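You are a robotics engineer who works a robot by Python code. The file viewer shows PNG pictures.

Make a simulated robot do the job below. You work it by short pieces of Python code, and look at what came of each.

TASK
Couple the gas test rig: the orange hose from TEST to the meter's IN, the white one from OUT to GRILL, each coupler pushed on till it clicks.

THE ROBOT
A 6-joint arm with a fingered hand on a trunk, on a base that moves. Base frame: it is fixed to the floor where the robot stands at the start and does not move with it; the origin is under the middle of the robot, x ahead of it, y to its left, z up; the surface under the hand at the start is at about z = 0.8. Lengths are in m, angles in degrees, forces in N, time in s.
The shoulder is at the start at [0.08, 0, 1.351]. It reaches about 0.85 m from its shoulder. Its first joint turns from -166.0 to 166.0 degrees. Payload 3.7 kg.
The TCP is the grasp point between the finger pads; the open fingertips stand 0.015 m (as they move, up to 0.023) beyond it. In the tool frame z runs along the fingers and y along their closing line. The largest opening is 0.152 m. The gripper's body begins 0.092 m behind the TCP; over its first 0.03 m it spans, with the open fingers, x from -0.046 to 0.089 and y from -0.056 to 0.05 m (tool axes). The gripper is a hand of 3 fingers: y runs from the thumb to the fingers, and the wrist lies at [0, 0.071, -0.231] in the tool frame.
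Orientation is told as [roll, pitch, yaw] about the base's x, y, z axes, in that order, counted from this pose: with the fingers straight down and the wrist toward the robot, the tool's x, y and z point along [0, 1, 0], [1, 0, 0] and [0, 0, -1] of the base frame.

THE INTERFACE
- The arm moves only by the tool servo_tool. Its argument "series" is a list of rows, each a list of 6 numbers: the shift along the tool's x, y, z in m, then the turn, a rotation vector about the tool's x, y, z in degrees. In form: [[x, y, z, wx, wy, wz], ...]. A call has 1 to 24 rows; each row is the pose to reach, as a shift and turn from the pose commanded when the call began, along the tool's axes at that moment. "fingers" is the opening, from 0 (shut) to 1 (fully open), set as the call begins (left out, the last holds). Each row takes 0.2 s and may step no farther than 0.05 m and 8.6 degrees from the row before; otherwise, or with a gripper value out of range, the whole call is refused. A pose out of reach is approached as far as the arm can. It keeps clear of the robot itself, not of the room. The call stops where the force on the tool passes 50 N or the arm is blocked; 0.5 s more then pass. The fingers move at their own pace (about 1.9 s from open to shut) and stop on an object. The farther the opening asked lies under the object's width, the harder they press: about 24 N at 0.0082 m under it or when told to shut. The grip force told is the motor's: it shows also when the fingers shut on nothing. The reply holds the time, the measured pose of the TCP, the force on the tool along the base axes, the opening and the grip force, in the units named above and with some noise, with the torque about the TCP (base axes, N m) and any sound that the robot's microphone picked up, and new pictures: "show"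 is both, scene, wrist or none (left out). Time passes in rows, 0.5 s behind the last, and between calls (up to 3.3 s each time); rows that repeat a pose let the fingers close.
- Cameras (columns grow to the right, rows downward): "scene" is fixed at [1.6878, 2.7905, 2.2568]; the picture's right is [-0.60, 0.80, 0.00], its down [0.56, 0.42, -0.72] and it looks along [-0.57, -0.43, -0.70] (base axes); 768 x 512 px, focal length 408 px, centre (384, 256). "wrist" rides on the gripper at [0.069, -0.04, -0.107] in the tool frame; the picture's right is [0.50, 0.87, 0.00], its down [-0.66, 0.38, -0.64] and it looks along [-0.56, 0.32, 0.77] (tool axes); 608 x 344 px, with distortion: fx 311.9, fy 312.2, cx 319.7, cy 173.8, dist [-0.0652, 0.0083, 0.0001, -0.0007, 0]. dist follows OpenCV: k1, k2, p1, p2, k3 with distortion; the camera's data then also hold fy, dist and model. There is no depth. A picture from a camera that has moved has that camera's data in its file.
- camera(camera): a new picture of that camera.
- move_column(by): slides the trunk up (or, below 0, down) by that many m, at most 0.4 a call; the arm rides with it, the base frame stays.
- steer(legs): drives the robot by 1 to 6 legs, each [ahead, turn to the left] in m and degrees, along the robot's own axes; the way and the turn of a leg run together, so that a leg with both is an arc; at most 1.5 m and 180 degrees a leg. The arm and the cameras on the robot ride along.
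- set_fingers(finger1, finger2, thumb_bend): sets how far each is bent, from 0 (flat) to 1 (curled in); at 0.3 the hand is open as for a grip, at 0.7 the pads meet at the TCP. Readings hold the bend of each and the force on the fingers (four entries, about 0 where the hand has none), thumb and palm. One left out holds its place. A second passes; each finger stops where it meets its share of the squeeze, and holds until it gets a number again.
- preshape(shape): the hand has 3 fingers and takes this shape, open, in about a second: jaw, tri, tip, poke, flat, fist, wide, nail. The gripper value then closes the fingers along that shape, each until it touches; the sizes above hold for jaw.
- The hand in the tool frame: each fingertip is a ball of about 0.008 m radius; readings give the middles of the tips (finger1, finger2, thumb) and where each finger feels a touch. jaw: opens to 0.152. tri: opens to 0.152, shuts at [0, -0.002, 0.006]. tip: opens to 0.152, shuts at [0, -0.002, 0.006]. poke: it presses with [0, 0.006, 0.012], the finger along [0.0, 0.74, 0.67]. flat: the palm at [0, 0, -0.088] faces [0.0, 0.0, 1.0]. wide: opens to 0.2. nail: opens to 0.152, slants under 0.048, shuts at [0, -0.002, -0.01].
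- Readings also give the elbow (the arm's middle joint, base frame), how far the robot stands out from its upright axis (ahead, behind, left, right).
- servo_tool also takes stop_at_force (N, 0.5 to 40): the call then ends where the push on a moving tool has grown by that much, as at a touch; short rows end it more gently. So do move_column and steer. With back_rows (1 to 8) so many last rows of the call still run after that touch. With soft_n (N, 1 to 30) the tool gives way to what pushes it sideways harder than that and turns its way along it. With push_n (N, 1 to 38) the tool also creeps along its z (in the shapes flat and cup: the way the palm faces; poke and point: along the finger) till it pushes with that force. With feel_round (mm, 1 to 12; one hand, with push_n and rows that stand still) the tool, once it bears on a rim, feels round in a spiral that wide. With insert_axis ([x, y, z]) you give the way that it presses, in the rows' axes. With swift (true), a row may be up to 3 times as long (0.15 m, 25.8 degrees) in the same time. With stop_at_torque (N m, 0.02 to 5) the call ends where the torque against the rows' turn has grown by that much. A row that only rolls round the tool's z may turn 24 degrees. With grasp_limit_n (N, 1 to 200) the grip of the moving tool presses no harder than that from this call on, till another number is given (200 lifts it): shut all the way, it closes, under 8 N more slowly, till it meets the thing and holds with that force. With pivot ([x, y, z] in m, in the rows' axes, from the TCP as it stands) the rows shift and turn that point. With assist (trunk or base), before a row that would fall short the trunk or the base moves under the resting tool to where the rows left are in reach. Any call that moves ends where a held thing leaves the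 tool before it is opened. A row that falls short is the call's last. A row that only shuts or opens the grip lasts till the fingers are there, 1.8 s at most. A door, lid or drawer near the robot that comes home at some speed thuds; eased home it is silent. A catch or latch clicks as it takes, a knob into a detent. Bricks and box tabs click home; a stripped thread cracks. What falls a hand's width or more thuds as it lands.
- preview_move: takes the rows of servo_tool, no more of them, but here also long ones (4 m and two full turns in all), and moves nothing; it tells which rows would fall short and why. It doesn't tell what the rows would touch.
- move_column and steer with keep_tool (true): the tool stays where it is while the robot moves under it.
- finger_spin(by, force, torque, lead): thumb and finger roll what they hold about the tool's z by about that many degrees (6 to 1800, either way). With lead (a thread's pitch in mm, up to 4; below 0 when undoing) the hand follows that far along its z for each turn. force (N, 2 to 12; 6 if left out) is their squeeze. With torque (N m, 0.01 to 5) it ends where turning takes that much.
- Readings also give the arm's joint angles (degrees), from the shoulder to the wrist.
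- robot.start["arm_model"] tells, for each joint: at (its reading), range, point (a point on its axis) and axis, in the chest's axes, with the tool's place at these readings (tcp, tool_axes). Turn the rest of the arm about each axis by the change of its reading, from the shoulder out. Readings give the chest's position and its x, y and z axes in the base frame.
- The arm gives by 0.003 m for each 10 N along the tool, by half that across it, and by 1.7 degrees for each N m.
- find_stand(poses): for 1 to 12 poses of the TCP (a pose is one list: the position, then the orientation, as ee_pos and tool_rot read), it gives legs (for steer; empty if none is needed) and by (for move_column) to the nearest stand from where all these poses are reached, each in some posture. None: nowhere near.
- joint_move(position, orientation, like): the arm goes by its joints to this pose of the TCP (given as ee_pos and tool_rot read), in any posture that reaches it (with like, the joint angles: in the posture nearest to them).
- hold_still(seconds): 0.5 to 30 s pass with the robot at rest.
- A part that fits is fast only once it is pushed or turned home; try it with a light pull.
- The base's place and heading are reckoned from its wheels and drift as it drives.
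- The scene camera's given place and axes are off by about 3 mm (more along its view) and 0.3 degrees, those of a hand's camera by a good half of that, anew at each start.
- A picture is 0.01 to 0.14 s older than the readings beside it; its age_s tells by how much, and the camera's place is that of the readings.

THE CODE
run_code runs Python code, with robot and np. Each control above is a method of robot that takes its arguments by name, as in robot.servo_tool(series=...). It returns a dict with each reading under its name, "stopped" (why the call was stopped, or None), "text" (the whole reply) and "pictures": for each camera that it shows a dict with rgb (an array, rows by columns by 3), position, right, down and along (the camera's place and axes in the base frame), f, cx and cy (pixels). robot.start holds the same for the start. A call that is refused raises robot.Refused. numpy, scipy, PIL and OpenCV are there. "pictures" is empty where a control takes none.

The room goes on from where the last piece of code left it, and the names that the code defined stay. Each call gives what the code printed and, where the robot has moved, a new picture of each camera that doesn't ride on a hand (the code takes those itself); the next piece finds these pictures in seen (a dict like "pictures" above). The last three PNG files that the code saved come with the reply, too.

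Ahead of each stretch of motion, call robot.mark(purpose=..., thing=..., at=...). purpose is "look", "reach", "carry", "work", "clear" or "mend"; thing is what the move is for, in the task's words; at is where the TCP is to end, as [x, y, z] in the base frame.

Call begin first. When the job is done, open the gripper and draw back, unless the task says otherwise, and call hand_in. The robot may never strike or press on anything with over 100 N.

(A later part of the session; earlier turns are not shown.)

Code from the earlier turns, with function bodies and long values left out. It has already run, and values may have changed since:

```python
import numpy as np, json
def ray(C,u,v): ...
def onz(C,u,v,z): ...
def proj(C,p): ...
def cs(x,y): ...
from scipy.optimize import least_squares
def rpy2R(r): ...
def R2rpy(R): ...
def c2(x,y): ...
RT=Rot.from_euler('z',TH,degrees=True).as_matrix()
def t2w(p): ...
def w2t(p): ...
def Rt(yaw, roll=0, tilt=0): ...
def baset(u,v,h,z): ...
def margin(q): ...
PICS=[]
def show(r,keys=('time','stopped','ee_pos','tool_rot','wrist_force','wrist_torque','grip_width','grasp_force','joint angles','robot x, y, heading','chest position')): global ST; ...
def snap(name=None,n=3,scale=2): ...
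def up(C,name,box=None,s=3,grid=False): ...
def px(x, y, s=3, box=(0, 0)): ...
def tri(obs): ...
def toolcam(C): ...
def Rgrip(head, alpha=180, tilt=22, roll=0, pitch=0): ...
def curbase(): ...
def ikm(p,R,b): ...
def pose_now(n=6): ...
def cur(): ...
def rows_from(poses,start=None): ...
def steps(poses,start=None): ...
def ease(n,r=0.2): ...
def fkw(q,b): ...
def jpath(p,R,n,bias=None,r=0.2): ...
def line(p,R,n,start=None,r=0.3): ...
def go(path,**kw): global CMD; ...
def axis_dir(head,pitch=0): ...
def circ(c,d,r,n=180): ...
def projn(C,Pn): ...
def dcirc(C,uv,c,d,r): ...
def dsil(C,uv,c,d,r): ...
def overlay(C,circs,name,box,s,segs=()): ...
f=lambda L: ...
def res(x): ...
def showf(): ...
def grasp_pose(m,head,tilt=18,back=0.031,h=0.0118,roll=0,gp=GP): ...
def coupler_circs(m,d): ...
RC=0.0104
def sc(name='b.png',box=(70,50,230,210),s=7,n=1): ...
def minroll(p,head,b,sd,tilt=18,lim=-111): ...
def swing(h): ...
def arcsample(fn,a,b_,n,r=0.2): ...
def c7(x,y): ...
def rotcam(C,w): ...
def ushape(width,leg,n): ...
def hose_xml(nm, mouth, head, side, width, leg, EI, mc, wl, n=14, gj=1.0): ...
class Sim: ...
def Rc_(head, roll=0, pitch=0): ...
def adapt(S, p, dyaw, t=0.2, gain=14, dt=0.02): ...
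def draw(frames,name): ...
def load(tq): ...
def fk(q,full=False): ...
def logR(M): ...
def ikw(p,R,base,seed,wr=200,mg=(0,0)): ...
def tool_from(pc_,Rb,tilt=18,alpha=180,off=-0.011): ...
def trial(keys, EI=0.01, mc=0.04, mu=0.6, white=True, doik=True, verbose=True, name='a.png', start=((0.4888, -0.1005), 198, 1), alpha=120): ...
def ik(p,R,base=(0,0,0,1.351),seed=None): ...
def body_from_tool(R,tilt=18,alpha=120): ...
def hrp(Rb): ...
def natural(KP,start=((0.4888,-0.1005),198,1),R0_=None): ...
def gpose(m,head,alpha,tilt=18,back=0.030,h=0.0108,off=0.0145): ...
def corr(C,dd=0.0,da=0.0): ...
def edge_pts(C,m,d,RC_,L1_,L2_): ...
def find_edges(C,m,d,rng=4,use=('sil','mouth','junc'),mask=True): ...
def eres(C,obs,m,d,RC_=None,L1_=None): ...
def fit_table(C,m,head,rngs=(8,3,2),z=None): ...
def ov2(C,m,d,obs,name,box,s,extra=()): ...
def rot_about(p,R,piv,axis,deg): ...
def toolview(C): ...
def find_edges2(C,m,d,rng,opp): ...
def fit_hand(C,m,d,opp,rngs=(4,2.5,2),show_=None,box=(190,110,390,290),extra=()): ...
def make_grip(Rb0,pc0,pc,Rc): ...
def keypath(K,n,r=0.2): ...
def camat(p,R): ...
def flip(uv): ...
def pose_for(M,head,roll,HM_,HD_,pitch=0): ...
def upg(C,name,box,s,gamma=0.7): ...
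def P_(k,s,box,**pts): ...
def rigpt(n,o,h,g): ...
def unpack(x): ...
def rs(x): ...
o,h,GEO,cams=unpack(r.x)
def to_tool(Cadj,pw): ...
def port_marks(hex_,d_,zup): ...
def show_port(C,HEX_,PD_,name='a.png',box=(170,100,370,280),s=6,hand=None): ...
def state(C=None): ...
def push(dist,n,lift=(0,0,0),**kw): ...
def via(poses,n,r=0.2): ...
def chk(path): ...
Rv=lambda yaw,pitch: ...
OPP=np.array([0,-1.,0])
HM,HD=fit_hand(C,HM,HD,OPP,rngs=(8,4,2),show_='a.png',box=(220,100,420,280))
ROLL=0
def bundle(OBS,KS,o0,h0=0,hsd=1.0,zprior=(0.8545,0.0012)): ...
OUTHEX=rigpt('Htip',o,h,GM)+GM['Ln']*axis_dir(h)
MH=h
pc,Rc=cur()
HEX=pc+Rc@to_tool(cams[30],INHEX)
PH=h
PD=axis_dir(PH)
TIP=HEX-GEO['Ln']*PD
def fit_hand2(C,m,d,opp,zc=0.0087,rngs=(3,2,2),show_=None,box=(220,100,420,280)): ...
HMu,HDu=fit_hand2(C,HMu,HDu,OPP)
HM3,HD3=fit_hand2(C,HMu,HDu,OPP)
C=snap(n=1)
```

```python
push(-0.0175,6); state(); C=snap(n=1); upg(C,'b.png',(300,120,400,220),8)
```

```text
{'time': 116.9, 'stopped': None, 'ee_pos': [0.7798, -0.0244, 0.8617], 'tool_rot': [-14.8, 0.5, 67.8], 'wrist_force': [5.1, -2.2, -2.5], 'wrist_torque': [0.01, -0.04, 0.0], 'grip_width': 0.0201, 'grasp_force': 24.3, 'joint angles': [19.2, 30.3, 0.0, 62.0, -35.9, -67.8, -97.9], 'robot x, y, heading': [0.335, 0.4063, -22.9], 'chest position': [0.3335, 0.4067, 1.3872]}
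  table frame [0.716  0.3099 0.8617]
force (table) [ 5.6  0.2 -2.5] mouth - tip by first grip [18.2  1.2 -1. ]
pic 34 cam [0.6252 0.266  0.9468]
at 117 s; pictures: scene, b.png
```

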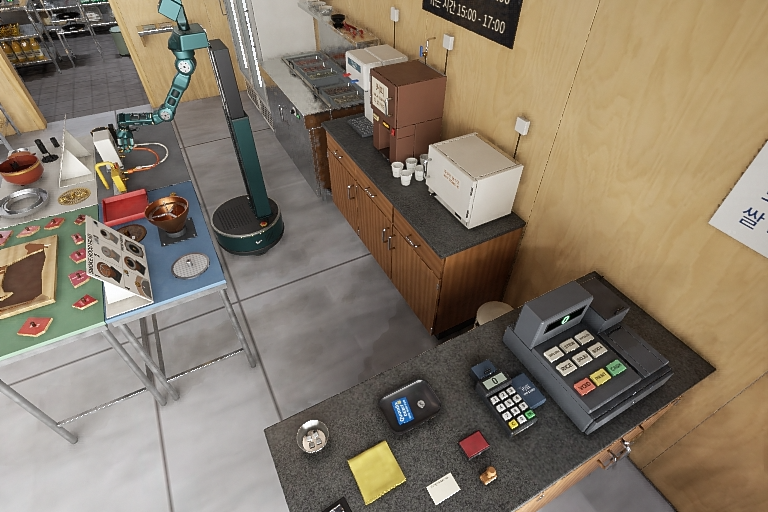

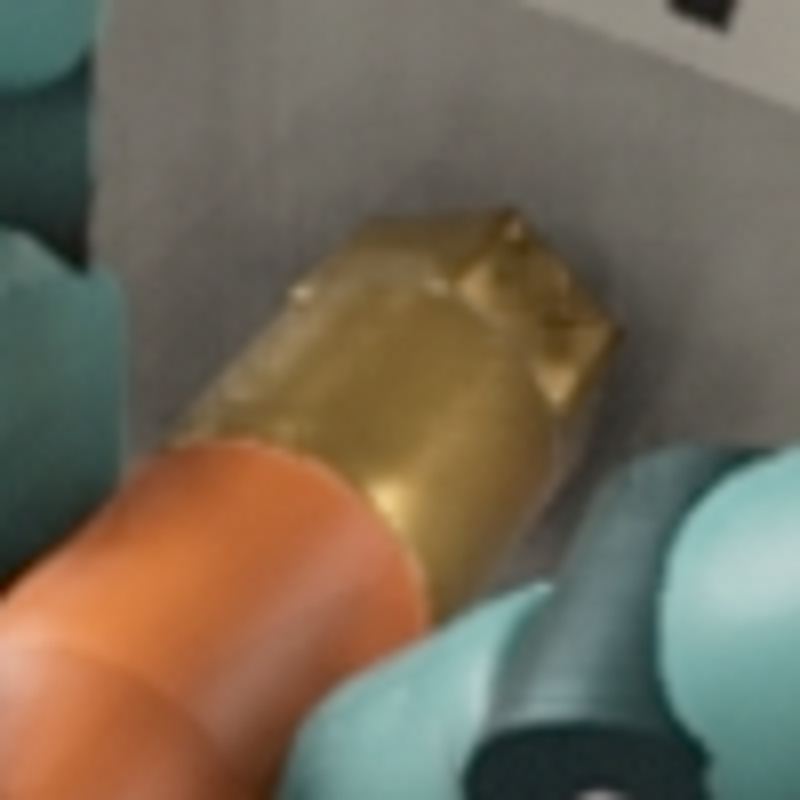

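```python
C=corr(PICS[26]); m0=onz(C,*px(628,483),0.811); mm,hh,obs=fit_table(C,m0,0,rngs=(5,3,2)); ov2(C,mm,axis_dir(hh),obs,'b.png',(140,135,240,215),8)
W2=dict(m=mm,head=hh)
pg,Rg=gpose(mm,hh,180,back=0.0325,h=0.009,off=0.016)
robot.mark(purpose='clear',thing='orange coupler on IN',at=t2w([0.69,0.32,0.90]).tolist())
push(0.003,1); show(robot.set_fingers(finger1=0.695,finger2=0.695,thumb_bend=0.51)); showf()
pc,Rc=cur()
robot.mark(purpose='reach',thing='white hose coupler',at=pg.tolist())
path=via([(pc,Rc),(pc+t2w([-0.008,0.002,0.022]),Rc),(pc+t2w([-0.03,0.03,0.042]),Rc),(t2w([0.68,0.45,0.89]),Rg),(pg+[0,0,0.028],Rg)],13,r=0.25); chk(path)
go(path); showf(); C=snap(n=1); mm2,hh2,obs=fit_table(corr(C),mm,hh,rngs=(5,3,2)); ov2(corr(C),mm2,axis_dir(hh2),obs,'a.png',(0,0,608,344),3); sc('c.png')
```

```text
fit [0.714  0.4854 0.9699] n 47 rms 0.34
{'time': 117.3, 'stopped': None, 'ee_pos': [0.7798, -0.0244, 0.8616], 'tool_rot': [-14.8, 0.5, 67.8], 'wrist_force': [5.5, -1.7, -1.8], 'wrist_torque': [0.0, -0.07, 0.01], 'grip_width': 0.0201, 'grasp_force': 24.1, 'joint angles': [19.1, 30.3, 0.0, 61.8, -36.0, -67.7, -97.8], 'robot x, y, heading': [0.3349, 0.4063, -22.9], 'chest position': [0.3346, 0.4067, 1.387]}
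  table frame [0.716  0.3099 0.8616]
{'time': 118.3, 'stopped': None, 'ee_pos': [0.7776, -0.0247, 0.8609], 'tool_rot': [-14.5, 0.6, 67.7], 'wrist_force': [0.0, 1.0, 0.5], 'wrist_torque': [-0.01, 0.03, -0.02], 'grip_width': 0.0343, 'grasp_force': 0.3, 'joint angles': [19.2, 30.3, 0.0, 61.8, -36.1, -68.0, -98.0], 'robot x, y, heading': [0.3348, 0.4064, -23.0], 'chest position': [0.3333, 0.4081, 1.3865]}
  table frame [0.7141 0.3087 0.8609]
{'bend': [0.69, 0.68, 0.51], 'finger forces': [0.0, 0.2, 0.0, 0.1, 0.1, 0.1], 'fingertips': [[0.0089, 0.0052, 0.0059], [-0.0092, 0.0053, 0.0073], [-0.0004, -0.0436, 0.0063]]}
(np.float64(0.02465837472608836), np.float64(1.0623922195268676)) [(63, -69, 0), (68, -72, 0), (75, -76, 0), (82, -81, 0), (85, -83, 0), (87, -84, 0), (88, -86, 0), (88, -87, 0), (87, -88, 0), (85, -88, 0), (81, -87, 0), (79, -86, 0), (78, -85, 0)]
{'time': 121.1, 'stopped': None, 'ee_pos': [0.829, 0.1651, 0.8454], 'tool_rot': [-18.3, 0.1, 65.9], 'wrist_force': [0.0, 0.0, 0.1], 'wrist_torque': [0.01, 0.01, 0.02], 'grip_width': 0.0355, 'grasp_force': 0.0, 'joint angles': [-5.8, 18.1, 0.0, 77.5, -42.1, -85.0, -76.5], 'robot x, y, heading': [0.3348, 0.4063, -22.9], 'chest position': [0.3332, 0.408, 1.3865]}
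  table frame [0.6798 0.5024 0.8454]
{'bend': [0.69, 0.68, 0.51], 'finger forces': [0.0, 0.0, 0.0, 0.0, 0.0, 0.1], 'fingertips': [[0.0089, 0.0052, 0.0059], [-0.0092, 0.0053, 0.0073], [0.0008, -0.0437, 0.0066]]}
pic 35 cam [0.582  0.4592 0.9242]
fit [0.7139 0.4874 0.0532] n 47 rms 0.47
at 121 s; pictures: scene, b.png, a.png, c.png
```

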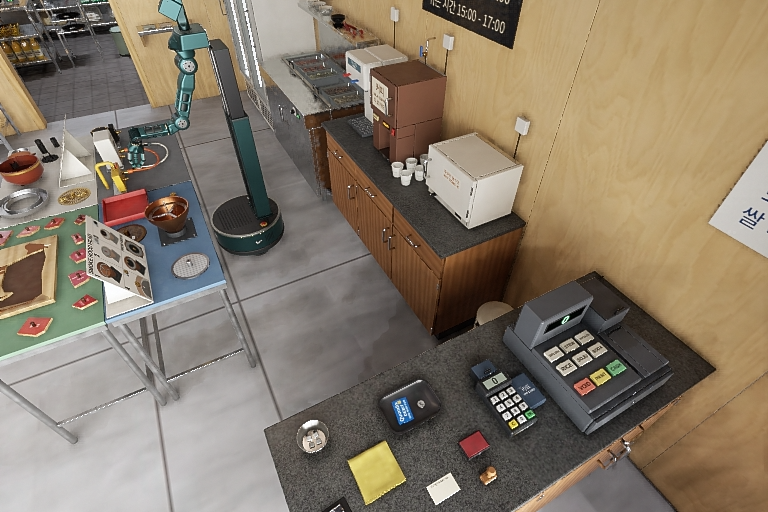

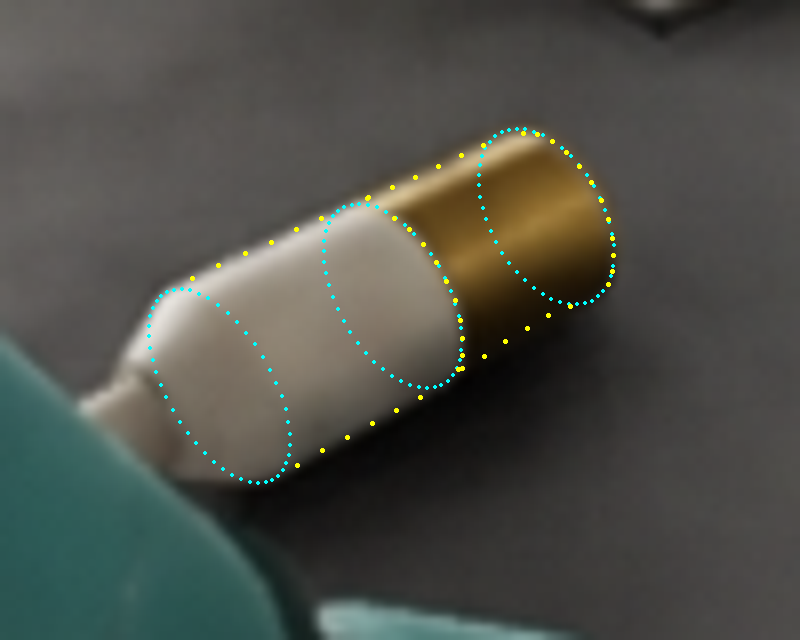

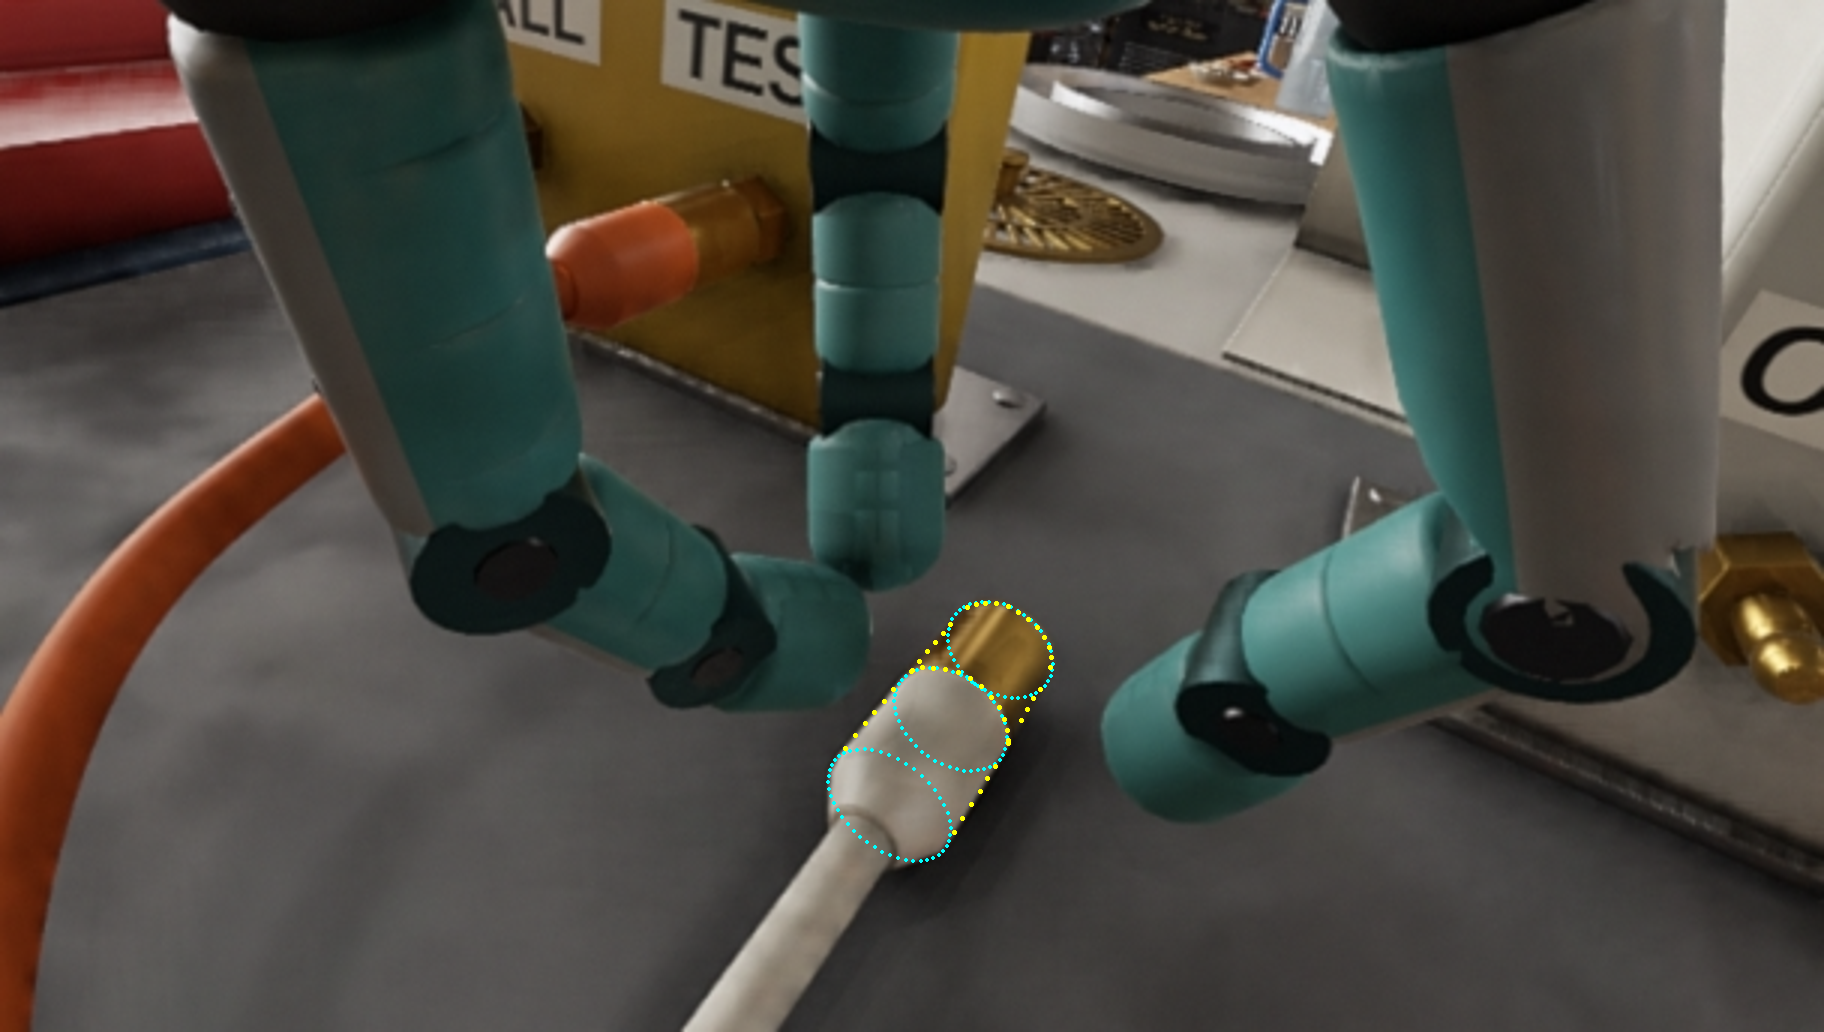

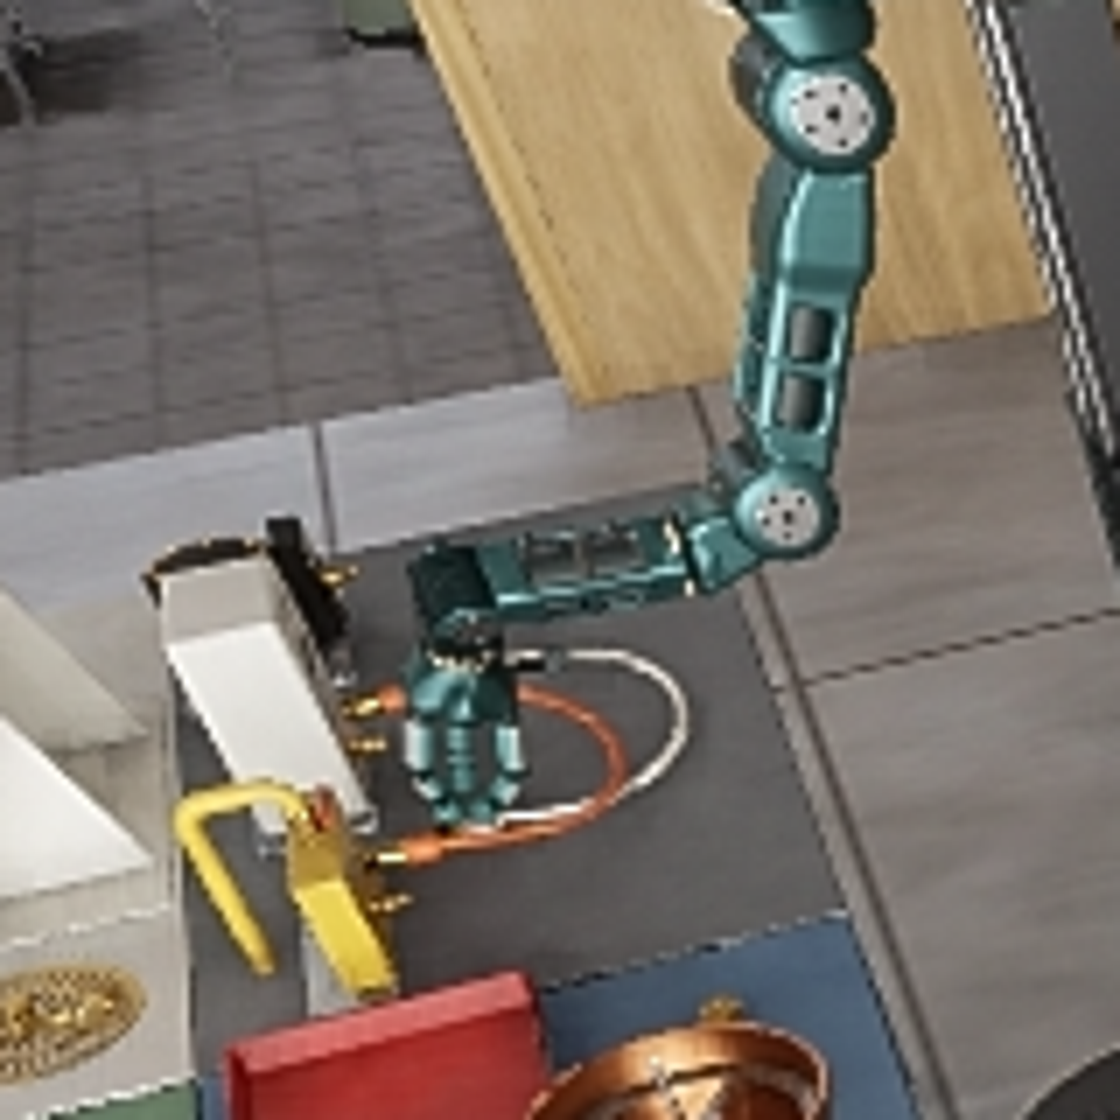

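```python
pg,Rg=gpose(mm2,hh2,180,back=0.0325,h=0.009,off=0.016)
go(line(pg,Rg,7),stop_at_force=2.5); showf()
show(robot.servo_tool(series=[[0]*6]*7,fingers=0)); showf()
C=snap(n=1); pc,Rc=cur()
mm3,hh3,obs=fit_table(corr(C),mm2+t2w([0,0.002,0]),hh2,rngs=(8,3,2))
HM,HD=fit_hand2(C,Rc.T@(mm3-pc),Rc.T@axis_dir(hh3),OPP,rngs=(6,3,2),show_='a.png'); print(w2t(pc+Rc@HM),RT.T@Rc@HD)
```

```text
{'time': 123.1, 'stopped': None, 'ee_pos': [0.8274, 0.1656, 0.817], 'tool_rot': [-17.8, -0.2, 64.9], 'wrist_force': [0.1, 1.0, 1.4], 'wrist_torque': [-0.02, -0.01, 0.02], 'grip_width': 0.035, 'grasp_force': 0.7, 'joint angles': [-5.9, 18.9, 0.0, 70.5, -42.4, -81.4, -71.7], 'robot x, y, heading': [0.3348, 0.4063, -22.9], 'chest position': [0.3328, 0.4082, 1.3865]}
  table frame [0.6781 0.5021 0.817 ]
{'bend': [0.69, 0.68, 0.51], 'finger forces': [1.7, 0.0, 0.0, 0.1, 0.0, 0.0], 'fingertips': [[0.0078, 0.0048, 0.005], [-0.0092, 0.0053, 0.0073], [0.0008, -0.0437, 0.0066]], 'touch': [[0.0082, 0.0004, 0.0152], None, None]}
{'time': 124.8, 'stopped': None, 'ee_pos': [0.8272, 0.1654, 0.8167], 'tool_rot': [-17.8, -0.2, 64.9], 'wrist_force': [-1.3, -0.5, 1.8], 'wrist_torque': [-0.02, 0.0, 0.04], 'grip_width': 0.0192, 'grasp_force': 16.9, 'joint angles': [-5.9, 18.8, 0.0, 70.4, -42.4, -81.3, -71.7], 'robot x, y, heading': [0.3349, 0.4063, -22.9], 'chest position': [0.3329, 0.408, 1.3864]}
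  table frame [0.678  0.5019 0.8167]
{'bend': [0.71, 0.7, 0.58], 'finger forces': [0.0, 0.1, 0.1, 0.2, 16.3, 0.1], 'fingertips': [[0.0055, 0.0027, 0.0065], [-0.0051, 0.0024, 0.0068], [0.0, -0.0288, 0.005]], 'touch': [None, None, [-0.0004, -0.0238, 0.0056]]}
pic 36 cam [0.5802 0.4625 0.8962]
fit [0.7119 0.4893 0.8507] n 31 rms 0.61
in hand: mouth [-0.0341 -0.0131  0.0193] dir [-0.9545 -0.0072  0.298 ] centre [ 0.     -0.0128  0.0087] r 0.0103 med 0.21 turned [-1.2  0.5]
[0.7164 0.4889 0.8087] [ 1.     -0.0054  0.0081]
at 125 s; pictures: scene, a.png
```

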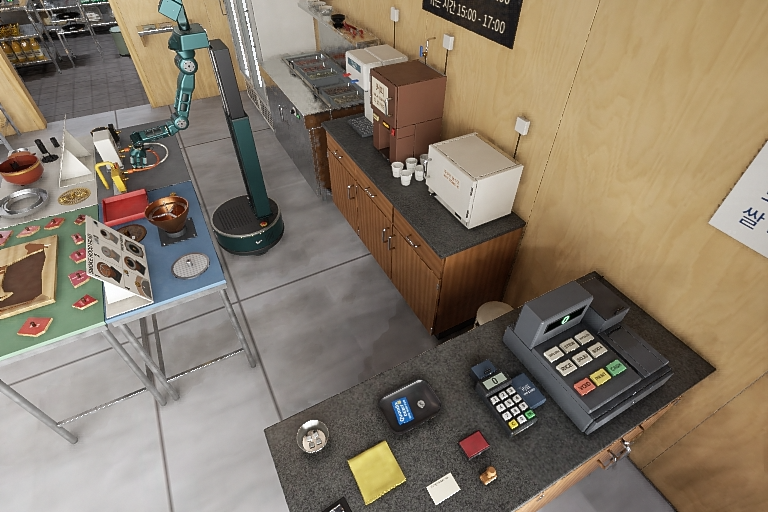

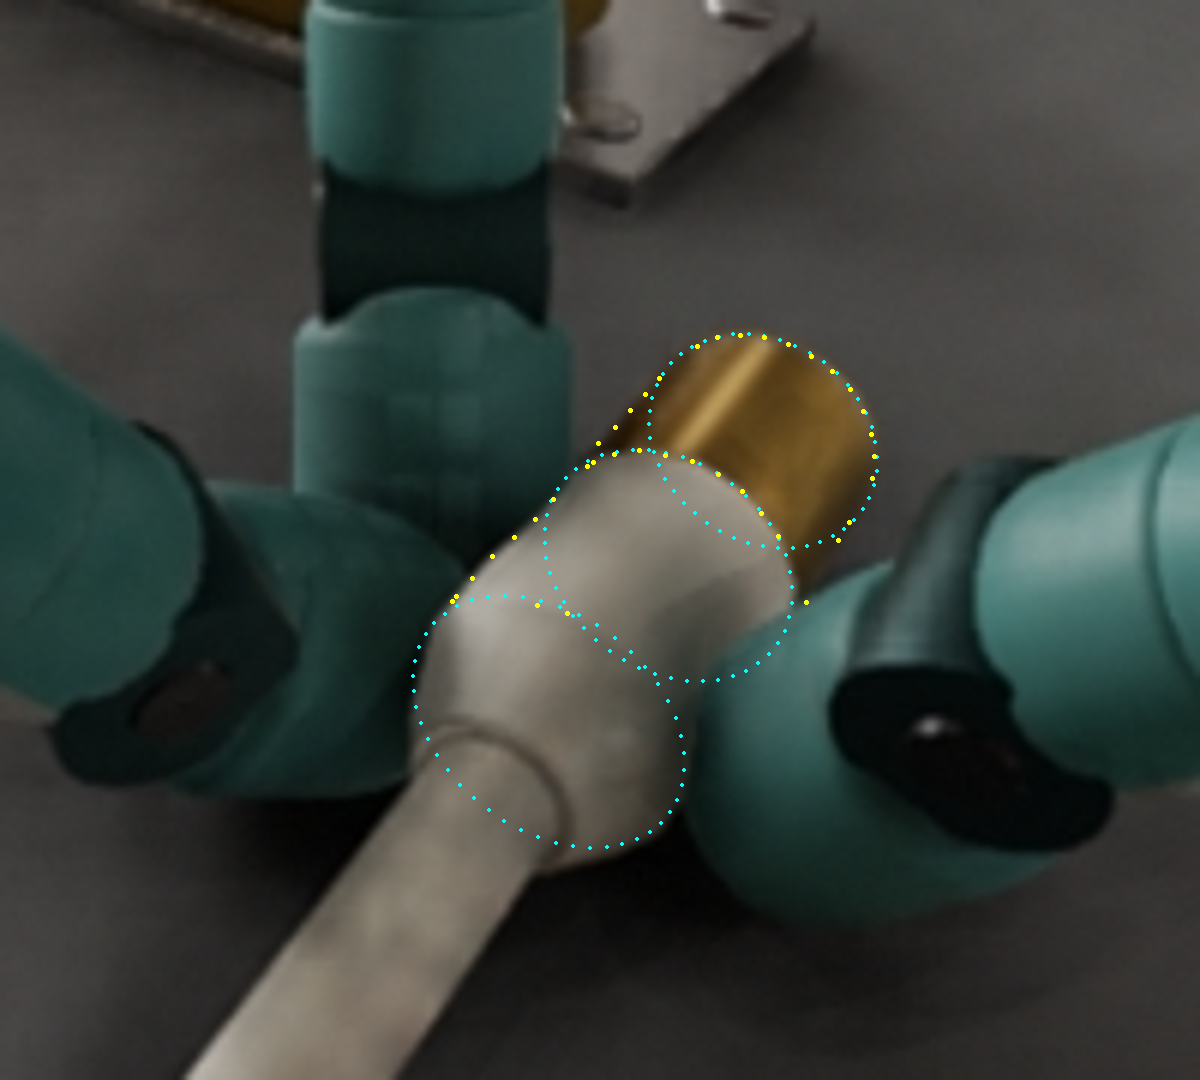

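```python
HEX=OUTHEX+[0,0,0.0003]; PH=MH; PD=axis_dir(PH); TIP=HEX-GEO['Ln']*PD; ROLL=3; HMu,HDu=HM,HD; print(w2t(TIP))
pb,Rb_=pose_for(TIP-0.025*PD,PH,ROLL,HMu,HDu)
robot.mark(purpose='carry',thing='white coupler to OUT',at=pb.tolist())
path=via([cur(),pose_for(t2w([0.713,0.478,0.826]),0,1,HMu,HDu,pitch=3),pose_for(t2w([0.709,0.42,0.846]),0,2,HMu,HDu,pitch=3),(pb,Rb_)],12,r=0.3); chk(path)
go(path); showf(); C=snap(n=1); HMu,HDu=fit_hand2(C,HM,HD,OPP,rngs=(6,3,2)); show_port(C,HEX,PD,box=(260,100,430,260),s=7,hand=(HMu,HDu)); state(); print(RT.T@cur()[1]@HDu); up(C,'b.png'); sc('c.png')
```

```text
[0.7363 0.3755 0.8542]
(np.float64(0.014612567079716548), np.float64(1.2149558193557917)) [(72, -81, 0), (75, -81, 0), (78, -81, 0), (81, -81, 0), (82, -81, 0), (84, -80, 0), (85, -80, 0), (85, -79, 0), (85, -79, 0), (84, -79, 0), (83, -79, 0), (83, -79, 0)]
{'time': 127.7, 'stopped': None, 'ee_pos': [0.7735, 0.064, 0.863], 'tool_rot': [-17.6, -2.8, 64.9], 'wrist_force': [0.8, 1.3, -0.2], 'wrist_torque': [0.03, -0.04, -0.03], 'grip_width': 0.0185, 'grasp_force': 24.4, 'joint angles': [11.8, 17.8, 0.0, 82.8, -34.6, -79.4, -93.0], 'robot x, y, heading': [0.3348, 0.4063, -22.9], 'chest position': [0.3333, 0.408, 1.3865]}
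  table frame [0.6726 0.3872 0.863 ]
{'bend': [0.71, 0.7, 0.58], 'finger forces': [0.0, 0.1, 0.0, 0.1, 20.5, 0.0], 'fingertips': [[0.0045, 0.0031, 0.0073], [-0.0051, 0.0024, 0.0068], [-0.0002, -0.0282, 0.0045]], 'touch': [None, None, [0.0004, -0.0229, 0.0063]]}
pic 37 cam [0.5752 0.3439 0.9408]
in hand: mouth [-0.0337 -0.0136  0.0177] dir [-0.9661 -0.0186  0.2576] centre [ 0.     -0.0129  0.0087] r 0.0103 med 0.23 turned [-0.7  2.4]
force (table) [ 0.2  1.5 -0.2] mouth - tip by first grip [-26.1  -1.4   1.5]
[ 0.9988 -0.0191  0.0456]
at 128 s; pictures: scene, a.png, b.png, c.png
```

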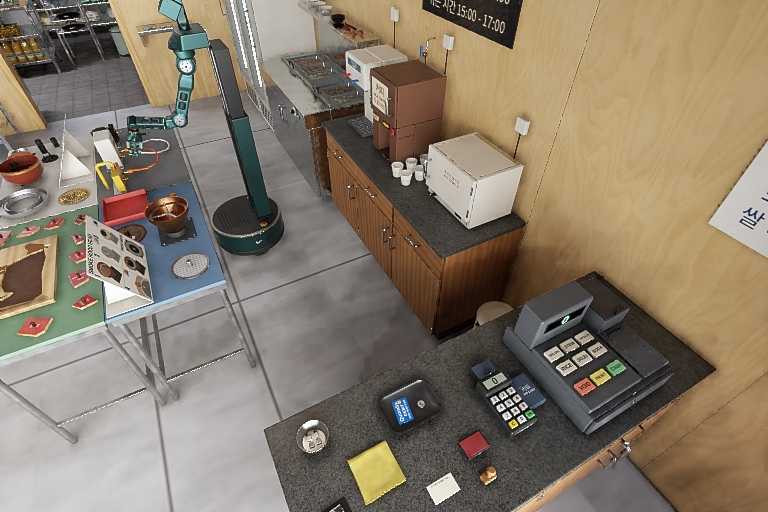

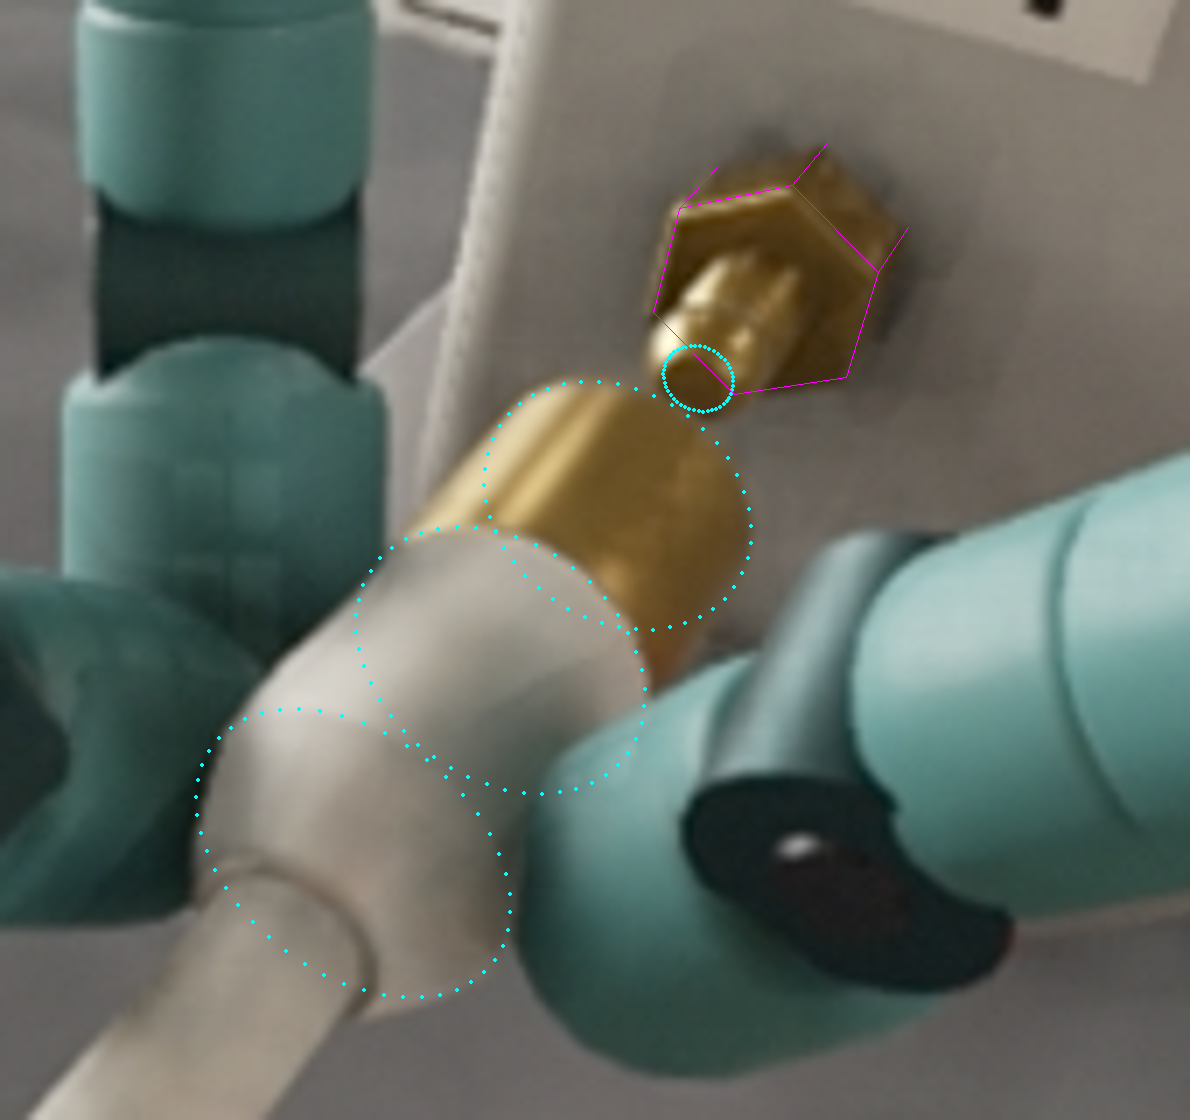

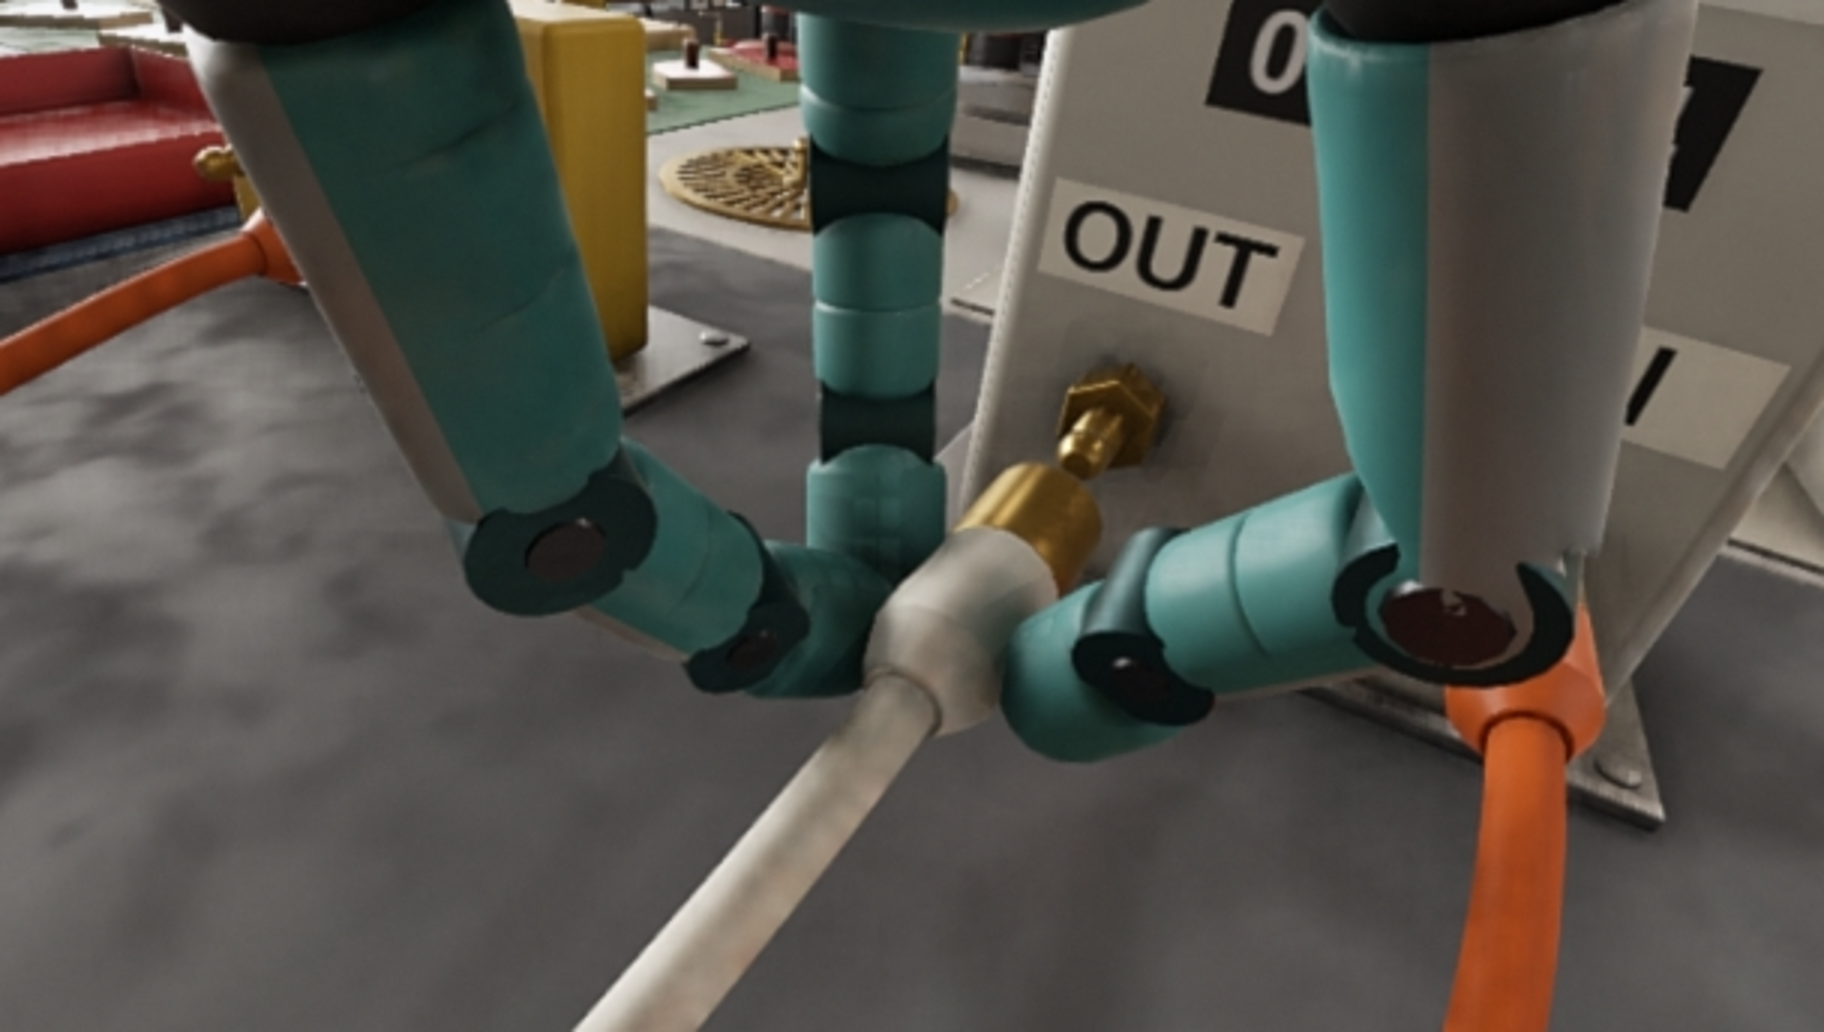

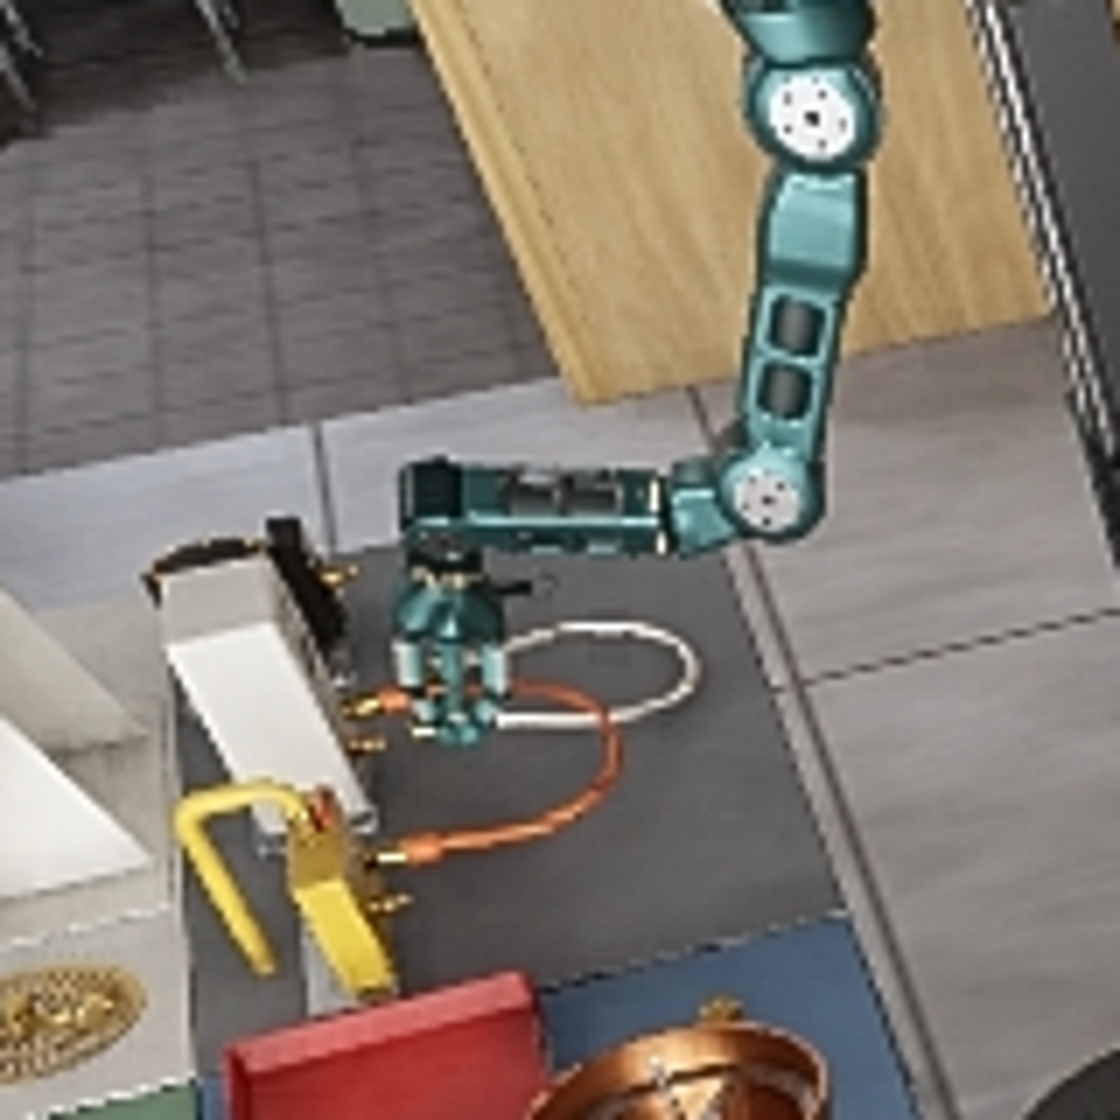

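```python
TIP=TIP+t2w([0,0.0002,-0.0003]); HEX=TIP+GEO['Ln']*PD
robot.mark(purpose='work',thing='white coupler onto OUT',at=pose_for(HEX,PH,ROLL,HMu,HDu)[0].tolist())
path=line(*pose_for(TIP-0.008*PD,PH,ROLL,HMu,HDu),4,r=0.01)+[pose_for(TIP+s*PD,PH,ROLL,HMu,HDu) for s in np.arange(-0.0055,0.0101,0.0022)]
go(path,stop_at_force=5); state()
C=snap(n=1); HM3,HD3=fit_hand2(C,HMu,HDu,OPP); show_port(C,HEX,PD,box=(260,100,430,260),s=6,hand=(HM3,HD3))
```

```text
{'time': 130.6, 'stopped': None, 'ee_pos': [0.804, 0.0516, 0.8628], 'tool_rot': [-14.5, -2.5, 66.2], 'wrist_force': [-3.6, 1.6, -1.0], 'wrist_torque': [0.02, 0.0, -0.07], 'grip_width': 0.0185, 'grasp_force': 23.9, 'joint angles': [10.8, 25.9, 0.0, 70.3, -35.5, -77.8, -92.4], 'robot x, y, heading': [0.3348, 0.4064, -22.9], 'chest position': [0.332, 0.4074, 1.3875]}
  table frame [0.7055 0.389  0.8628]
force (table) [-3.9 -0.1 -1. ] mouth - tip by first grip [ 6.6  1.  -0.4]
pic 38 cam [0.613  0.3428 0.9461]
in hand: mouth [-0.0337 -0.0136  0.0175] dir [-0.9674 -0.0182  0.2524] centre [ 0.     -0.0129  0.0087] r 0.0104 med 0.19 turned [0.  0.3]
at 131 s; pictures: scene, a.png
```

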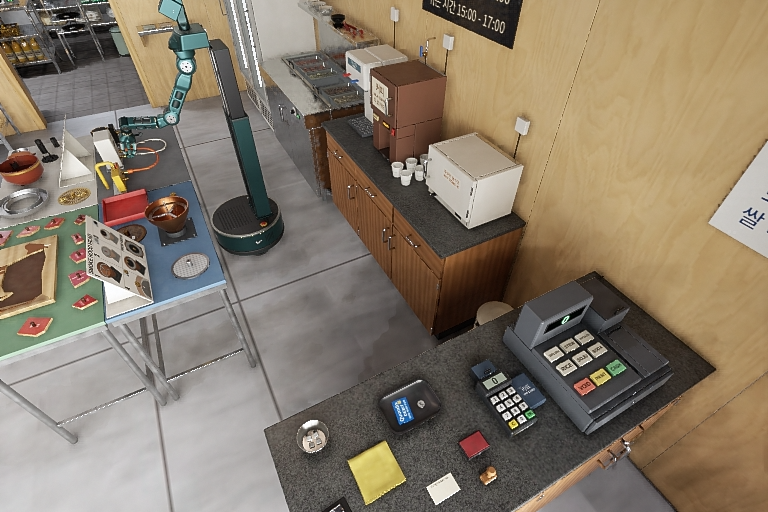

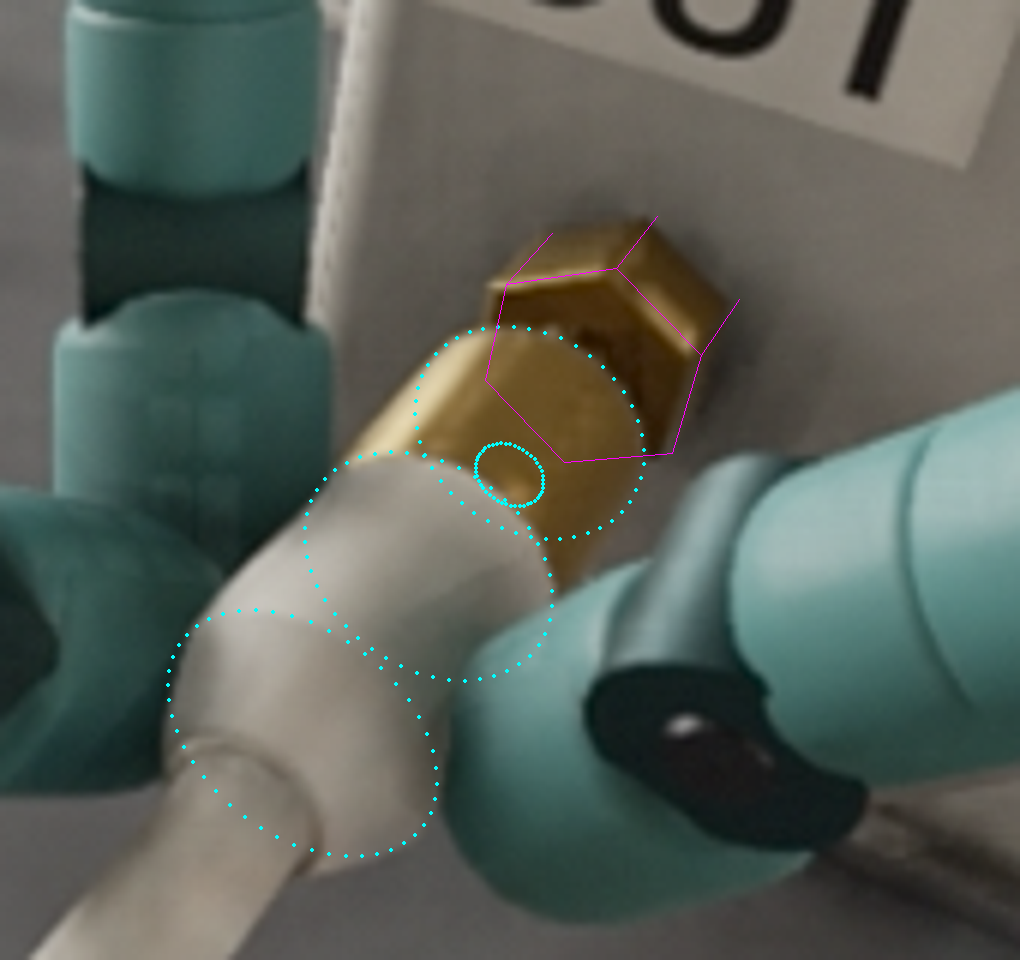

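```python
r=push(0.0215,11,stop_at_force=16); print(r['text'])
```

```text
{'time': 133.2, 'stopped': None, 'ee_pos': [0.8169, 0.0458, 0.8611], 'tool_rot': [-13.9, -2.6, 65.6], 'wrist_force': [-14.7, 8.6, 2.0], 'wrist_torque': [0.03, 0.07, -0.24], 'grip_width': 0.0183, 'grasp_force': 23.8, 'joint angles': [10.4, 29.9, 0.0, 63.0, -36.1, -76.5, -90.2], 'robot x, y, heading': [0.3348, 0.4064, -22.9], 'chest position': [0.3288, 0.4109, 1.3869]}
  table frame [0.7197 0.3893 0.8611]
heard snap
time: 133.2
ee_pos: [0.8169, 0.0458, 0.8611]
tool_rot: [-13.9, -2.6, 65.6]
wrist_force: [-14.7, 8.6, 2.0]
wrist_torque: [0.03, 0.07, -0.24]
grip_width: 0.0183
grasp_force: 23.8
shape: jaw
bend: [0.71, 0.71, 0.58]
finger forces: [0.0, 0.0, 0.1, 0.0, 22.4, 0.0]
fingertips: [[0.0045, 0.0031, 0.0073], [-0.0051, 0.0024, 0.0068], [-0.0002, -0.0282, 0.0045]]
touch: [-, -, [-0.0001, -0.023, 0.006]]
joint angles: [10.4, 29.9, 0.0, 63.0, -36.1, -76.5, -90.2]
elbow: [0.5755, 0.2665, 1.1091]
joints allow a turn about the tool's z of: [60.0, -60.0]
trunk travel left (down, up): [-0.747, 0.093]
robot x, y, heading: [0.3348, 0.4064, -22.9]
stands out: [0.625, 0.268, 0.304, 0.304]
chest position: [0.3288, 0.4109, 1.3869]
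chest axes: [[0.9208, -0.3899, 0.0032], [0.3899, 0.9209, -0.0004], [-0.0028, 0.0016, 1.0]]
heard: snap
at 133 s; pictures: scene
```

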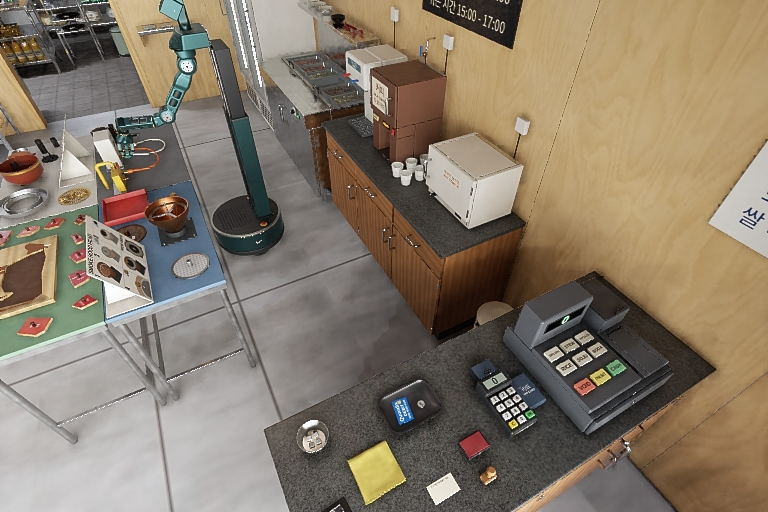

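```python
r=push(-0.0175,6); print(np.array(r['wrist_force'])@PD); C=snap(n=1); up(C,'a.png',s=2); sc()
```

```text
{'time': 134.7, 'stopped': None, 'ee_pos': [0.815, 0.0459, 0.8626], 'tool_rot': [-15.2, -2.7, 66.1], 'wrist_force': [5.8, -2.6, -2.7], 'wrist_torque': [-0.01, -0.1, 0.02], 'grip_width': 0.0183, 'grasp_force': 24.0, 'joint angles': [10.7, 27.4, 0.0, 67.9, -35.5, -76.7, -91.2], 'robot x, y, heading': [0.335, 0.4063, -22.9], 'chest position': [0.3348, 0.4062, 1.3865]}
  table frame [0.7179 0.3885 0.8626]
6.355078516264671
pic 39 cam [0.6241 0.3436 0.9453]
at 135 s; pictures: scene, a.png, b.png
```

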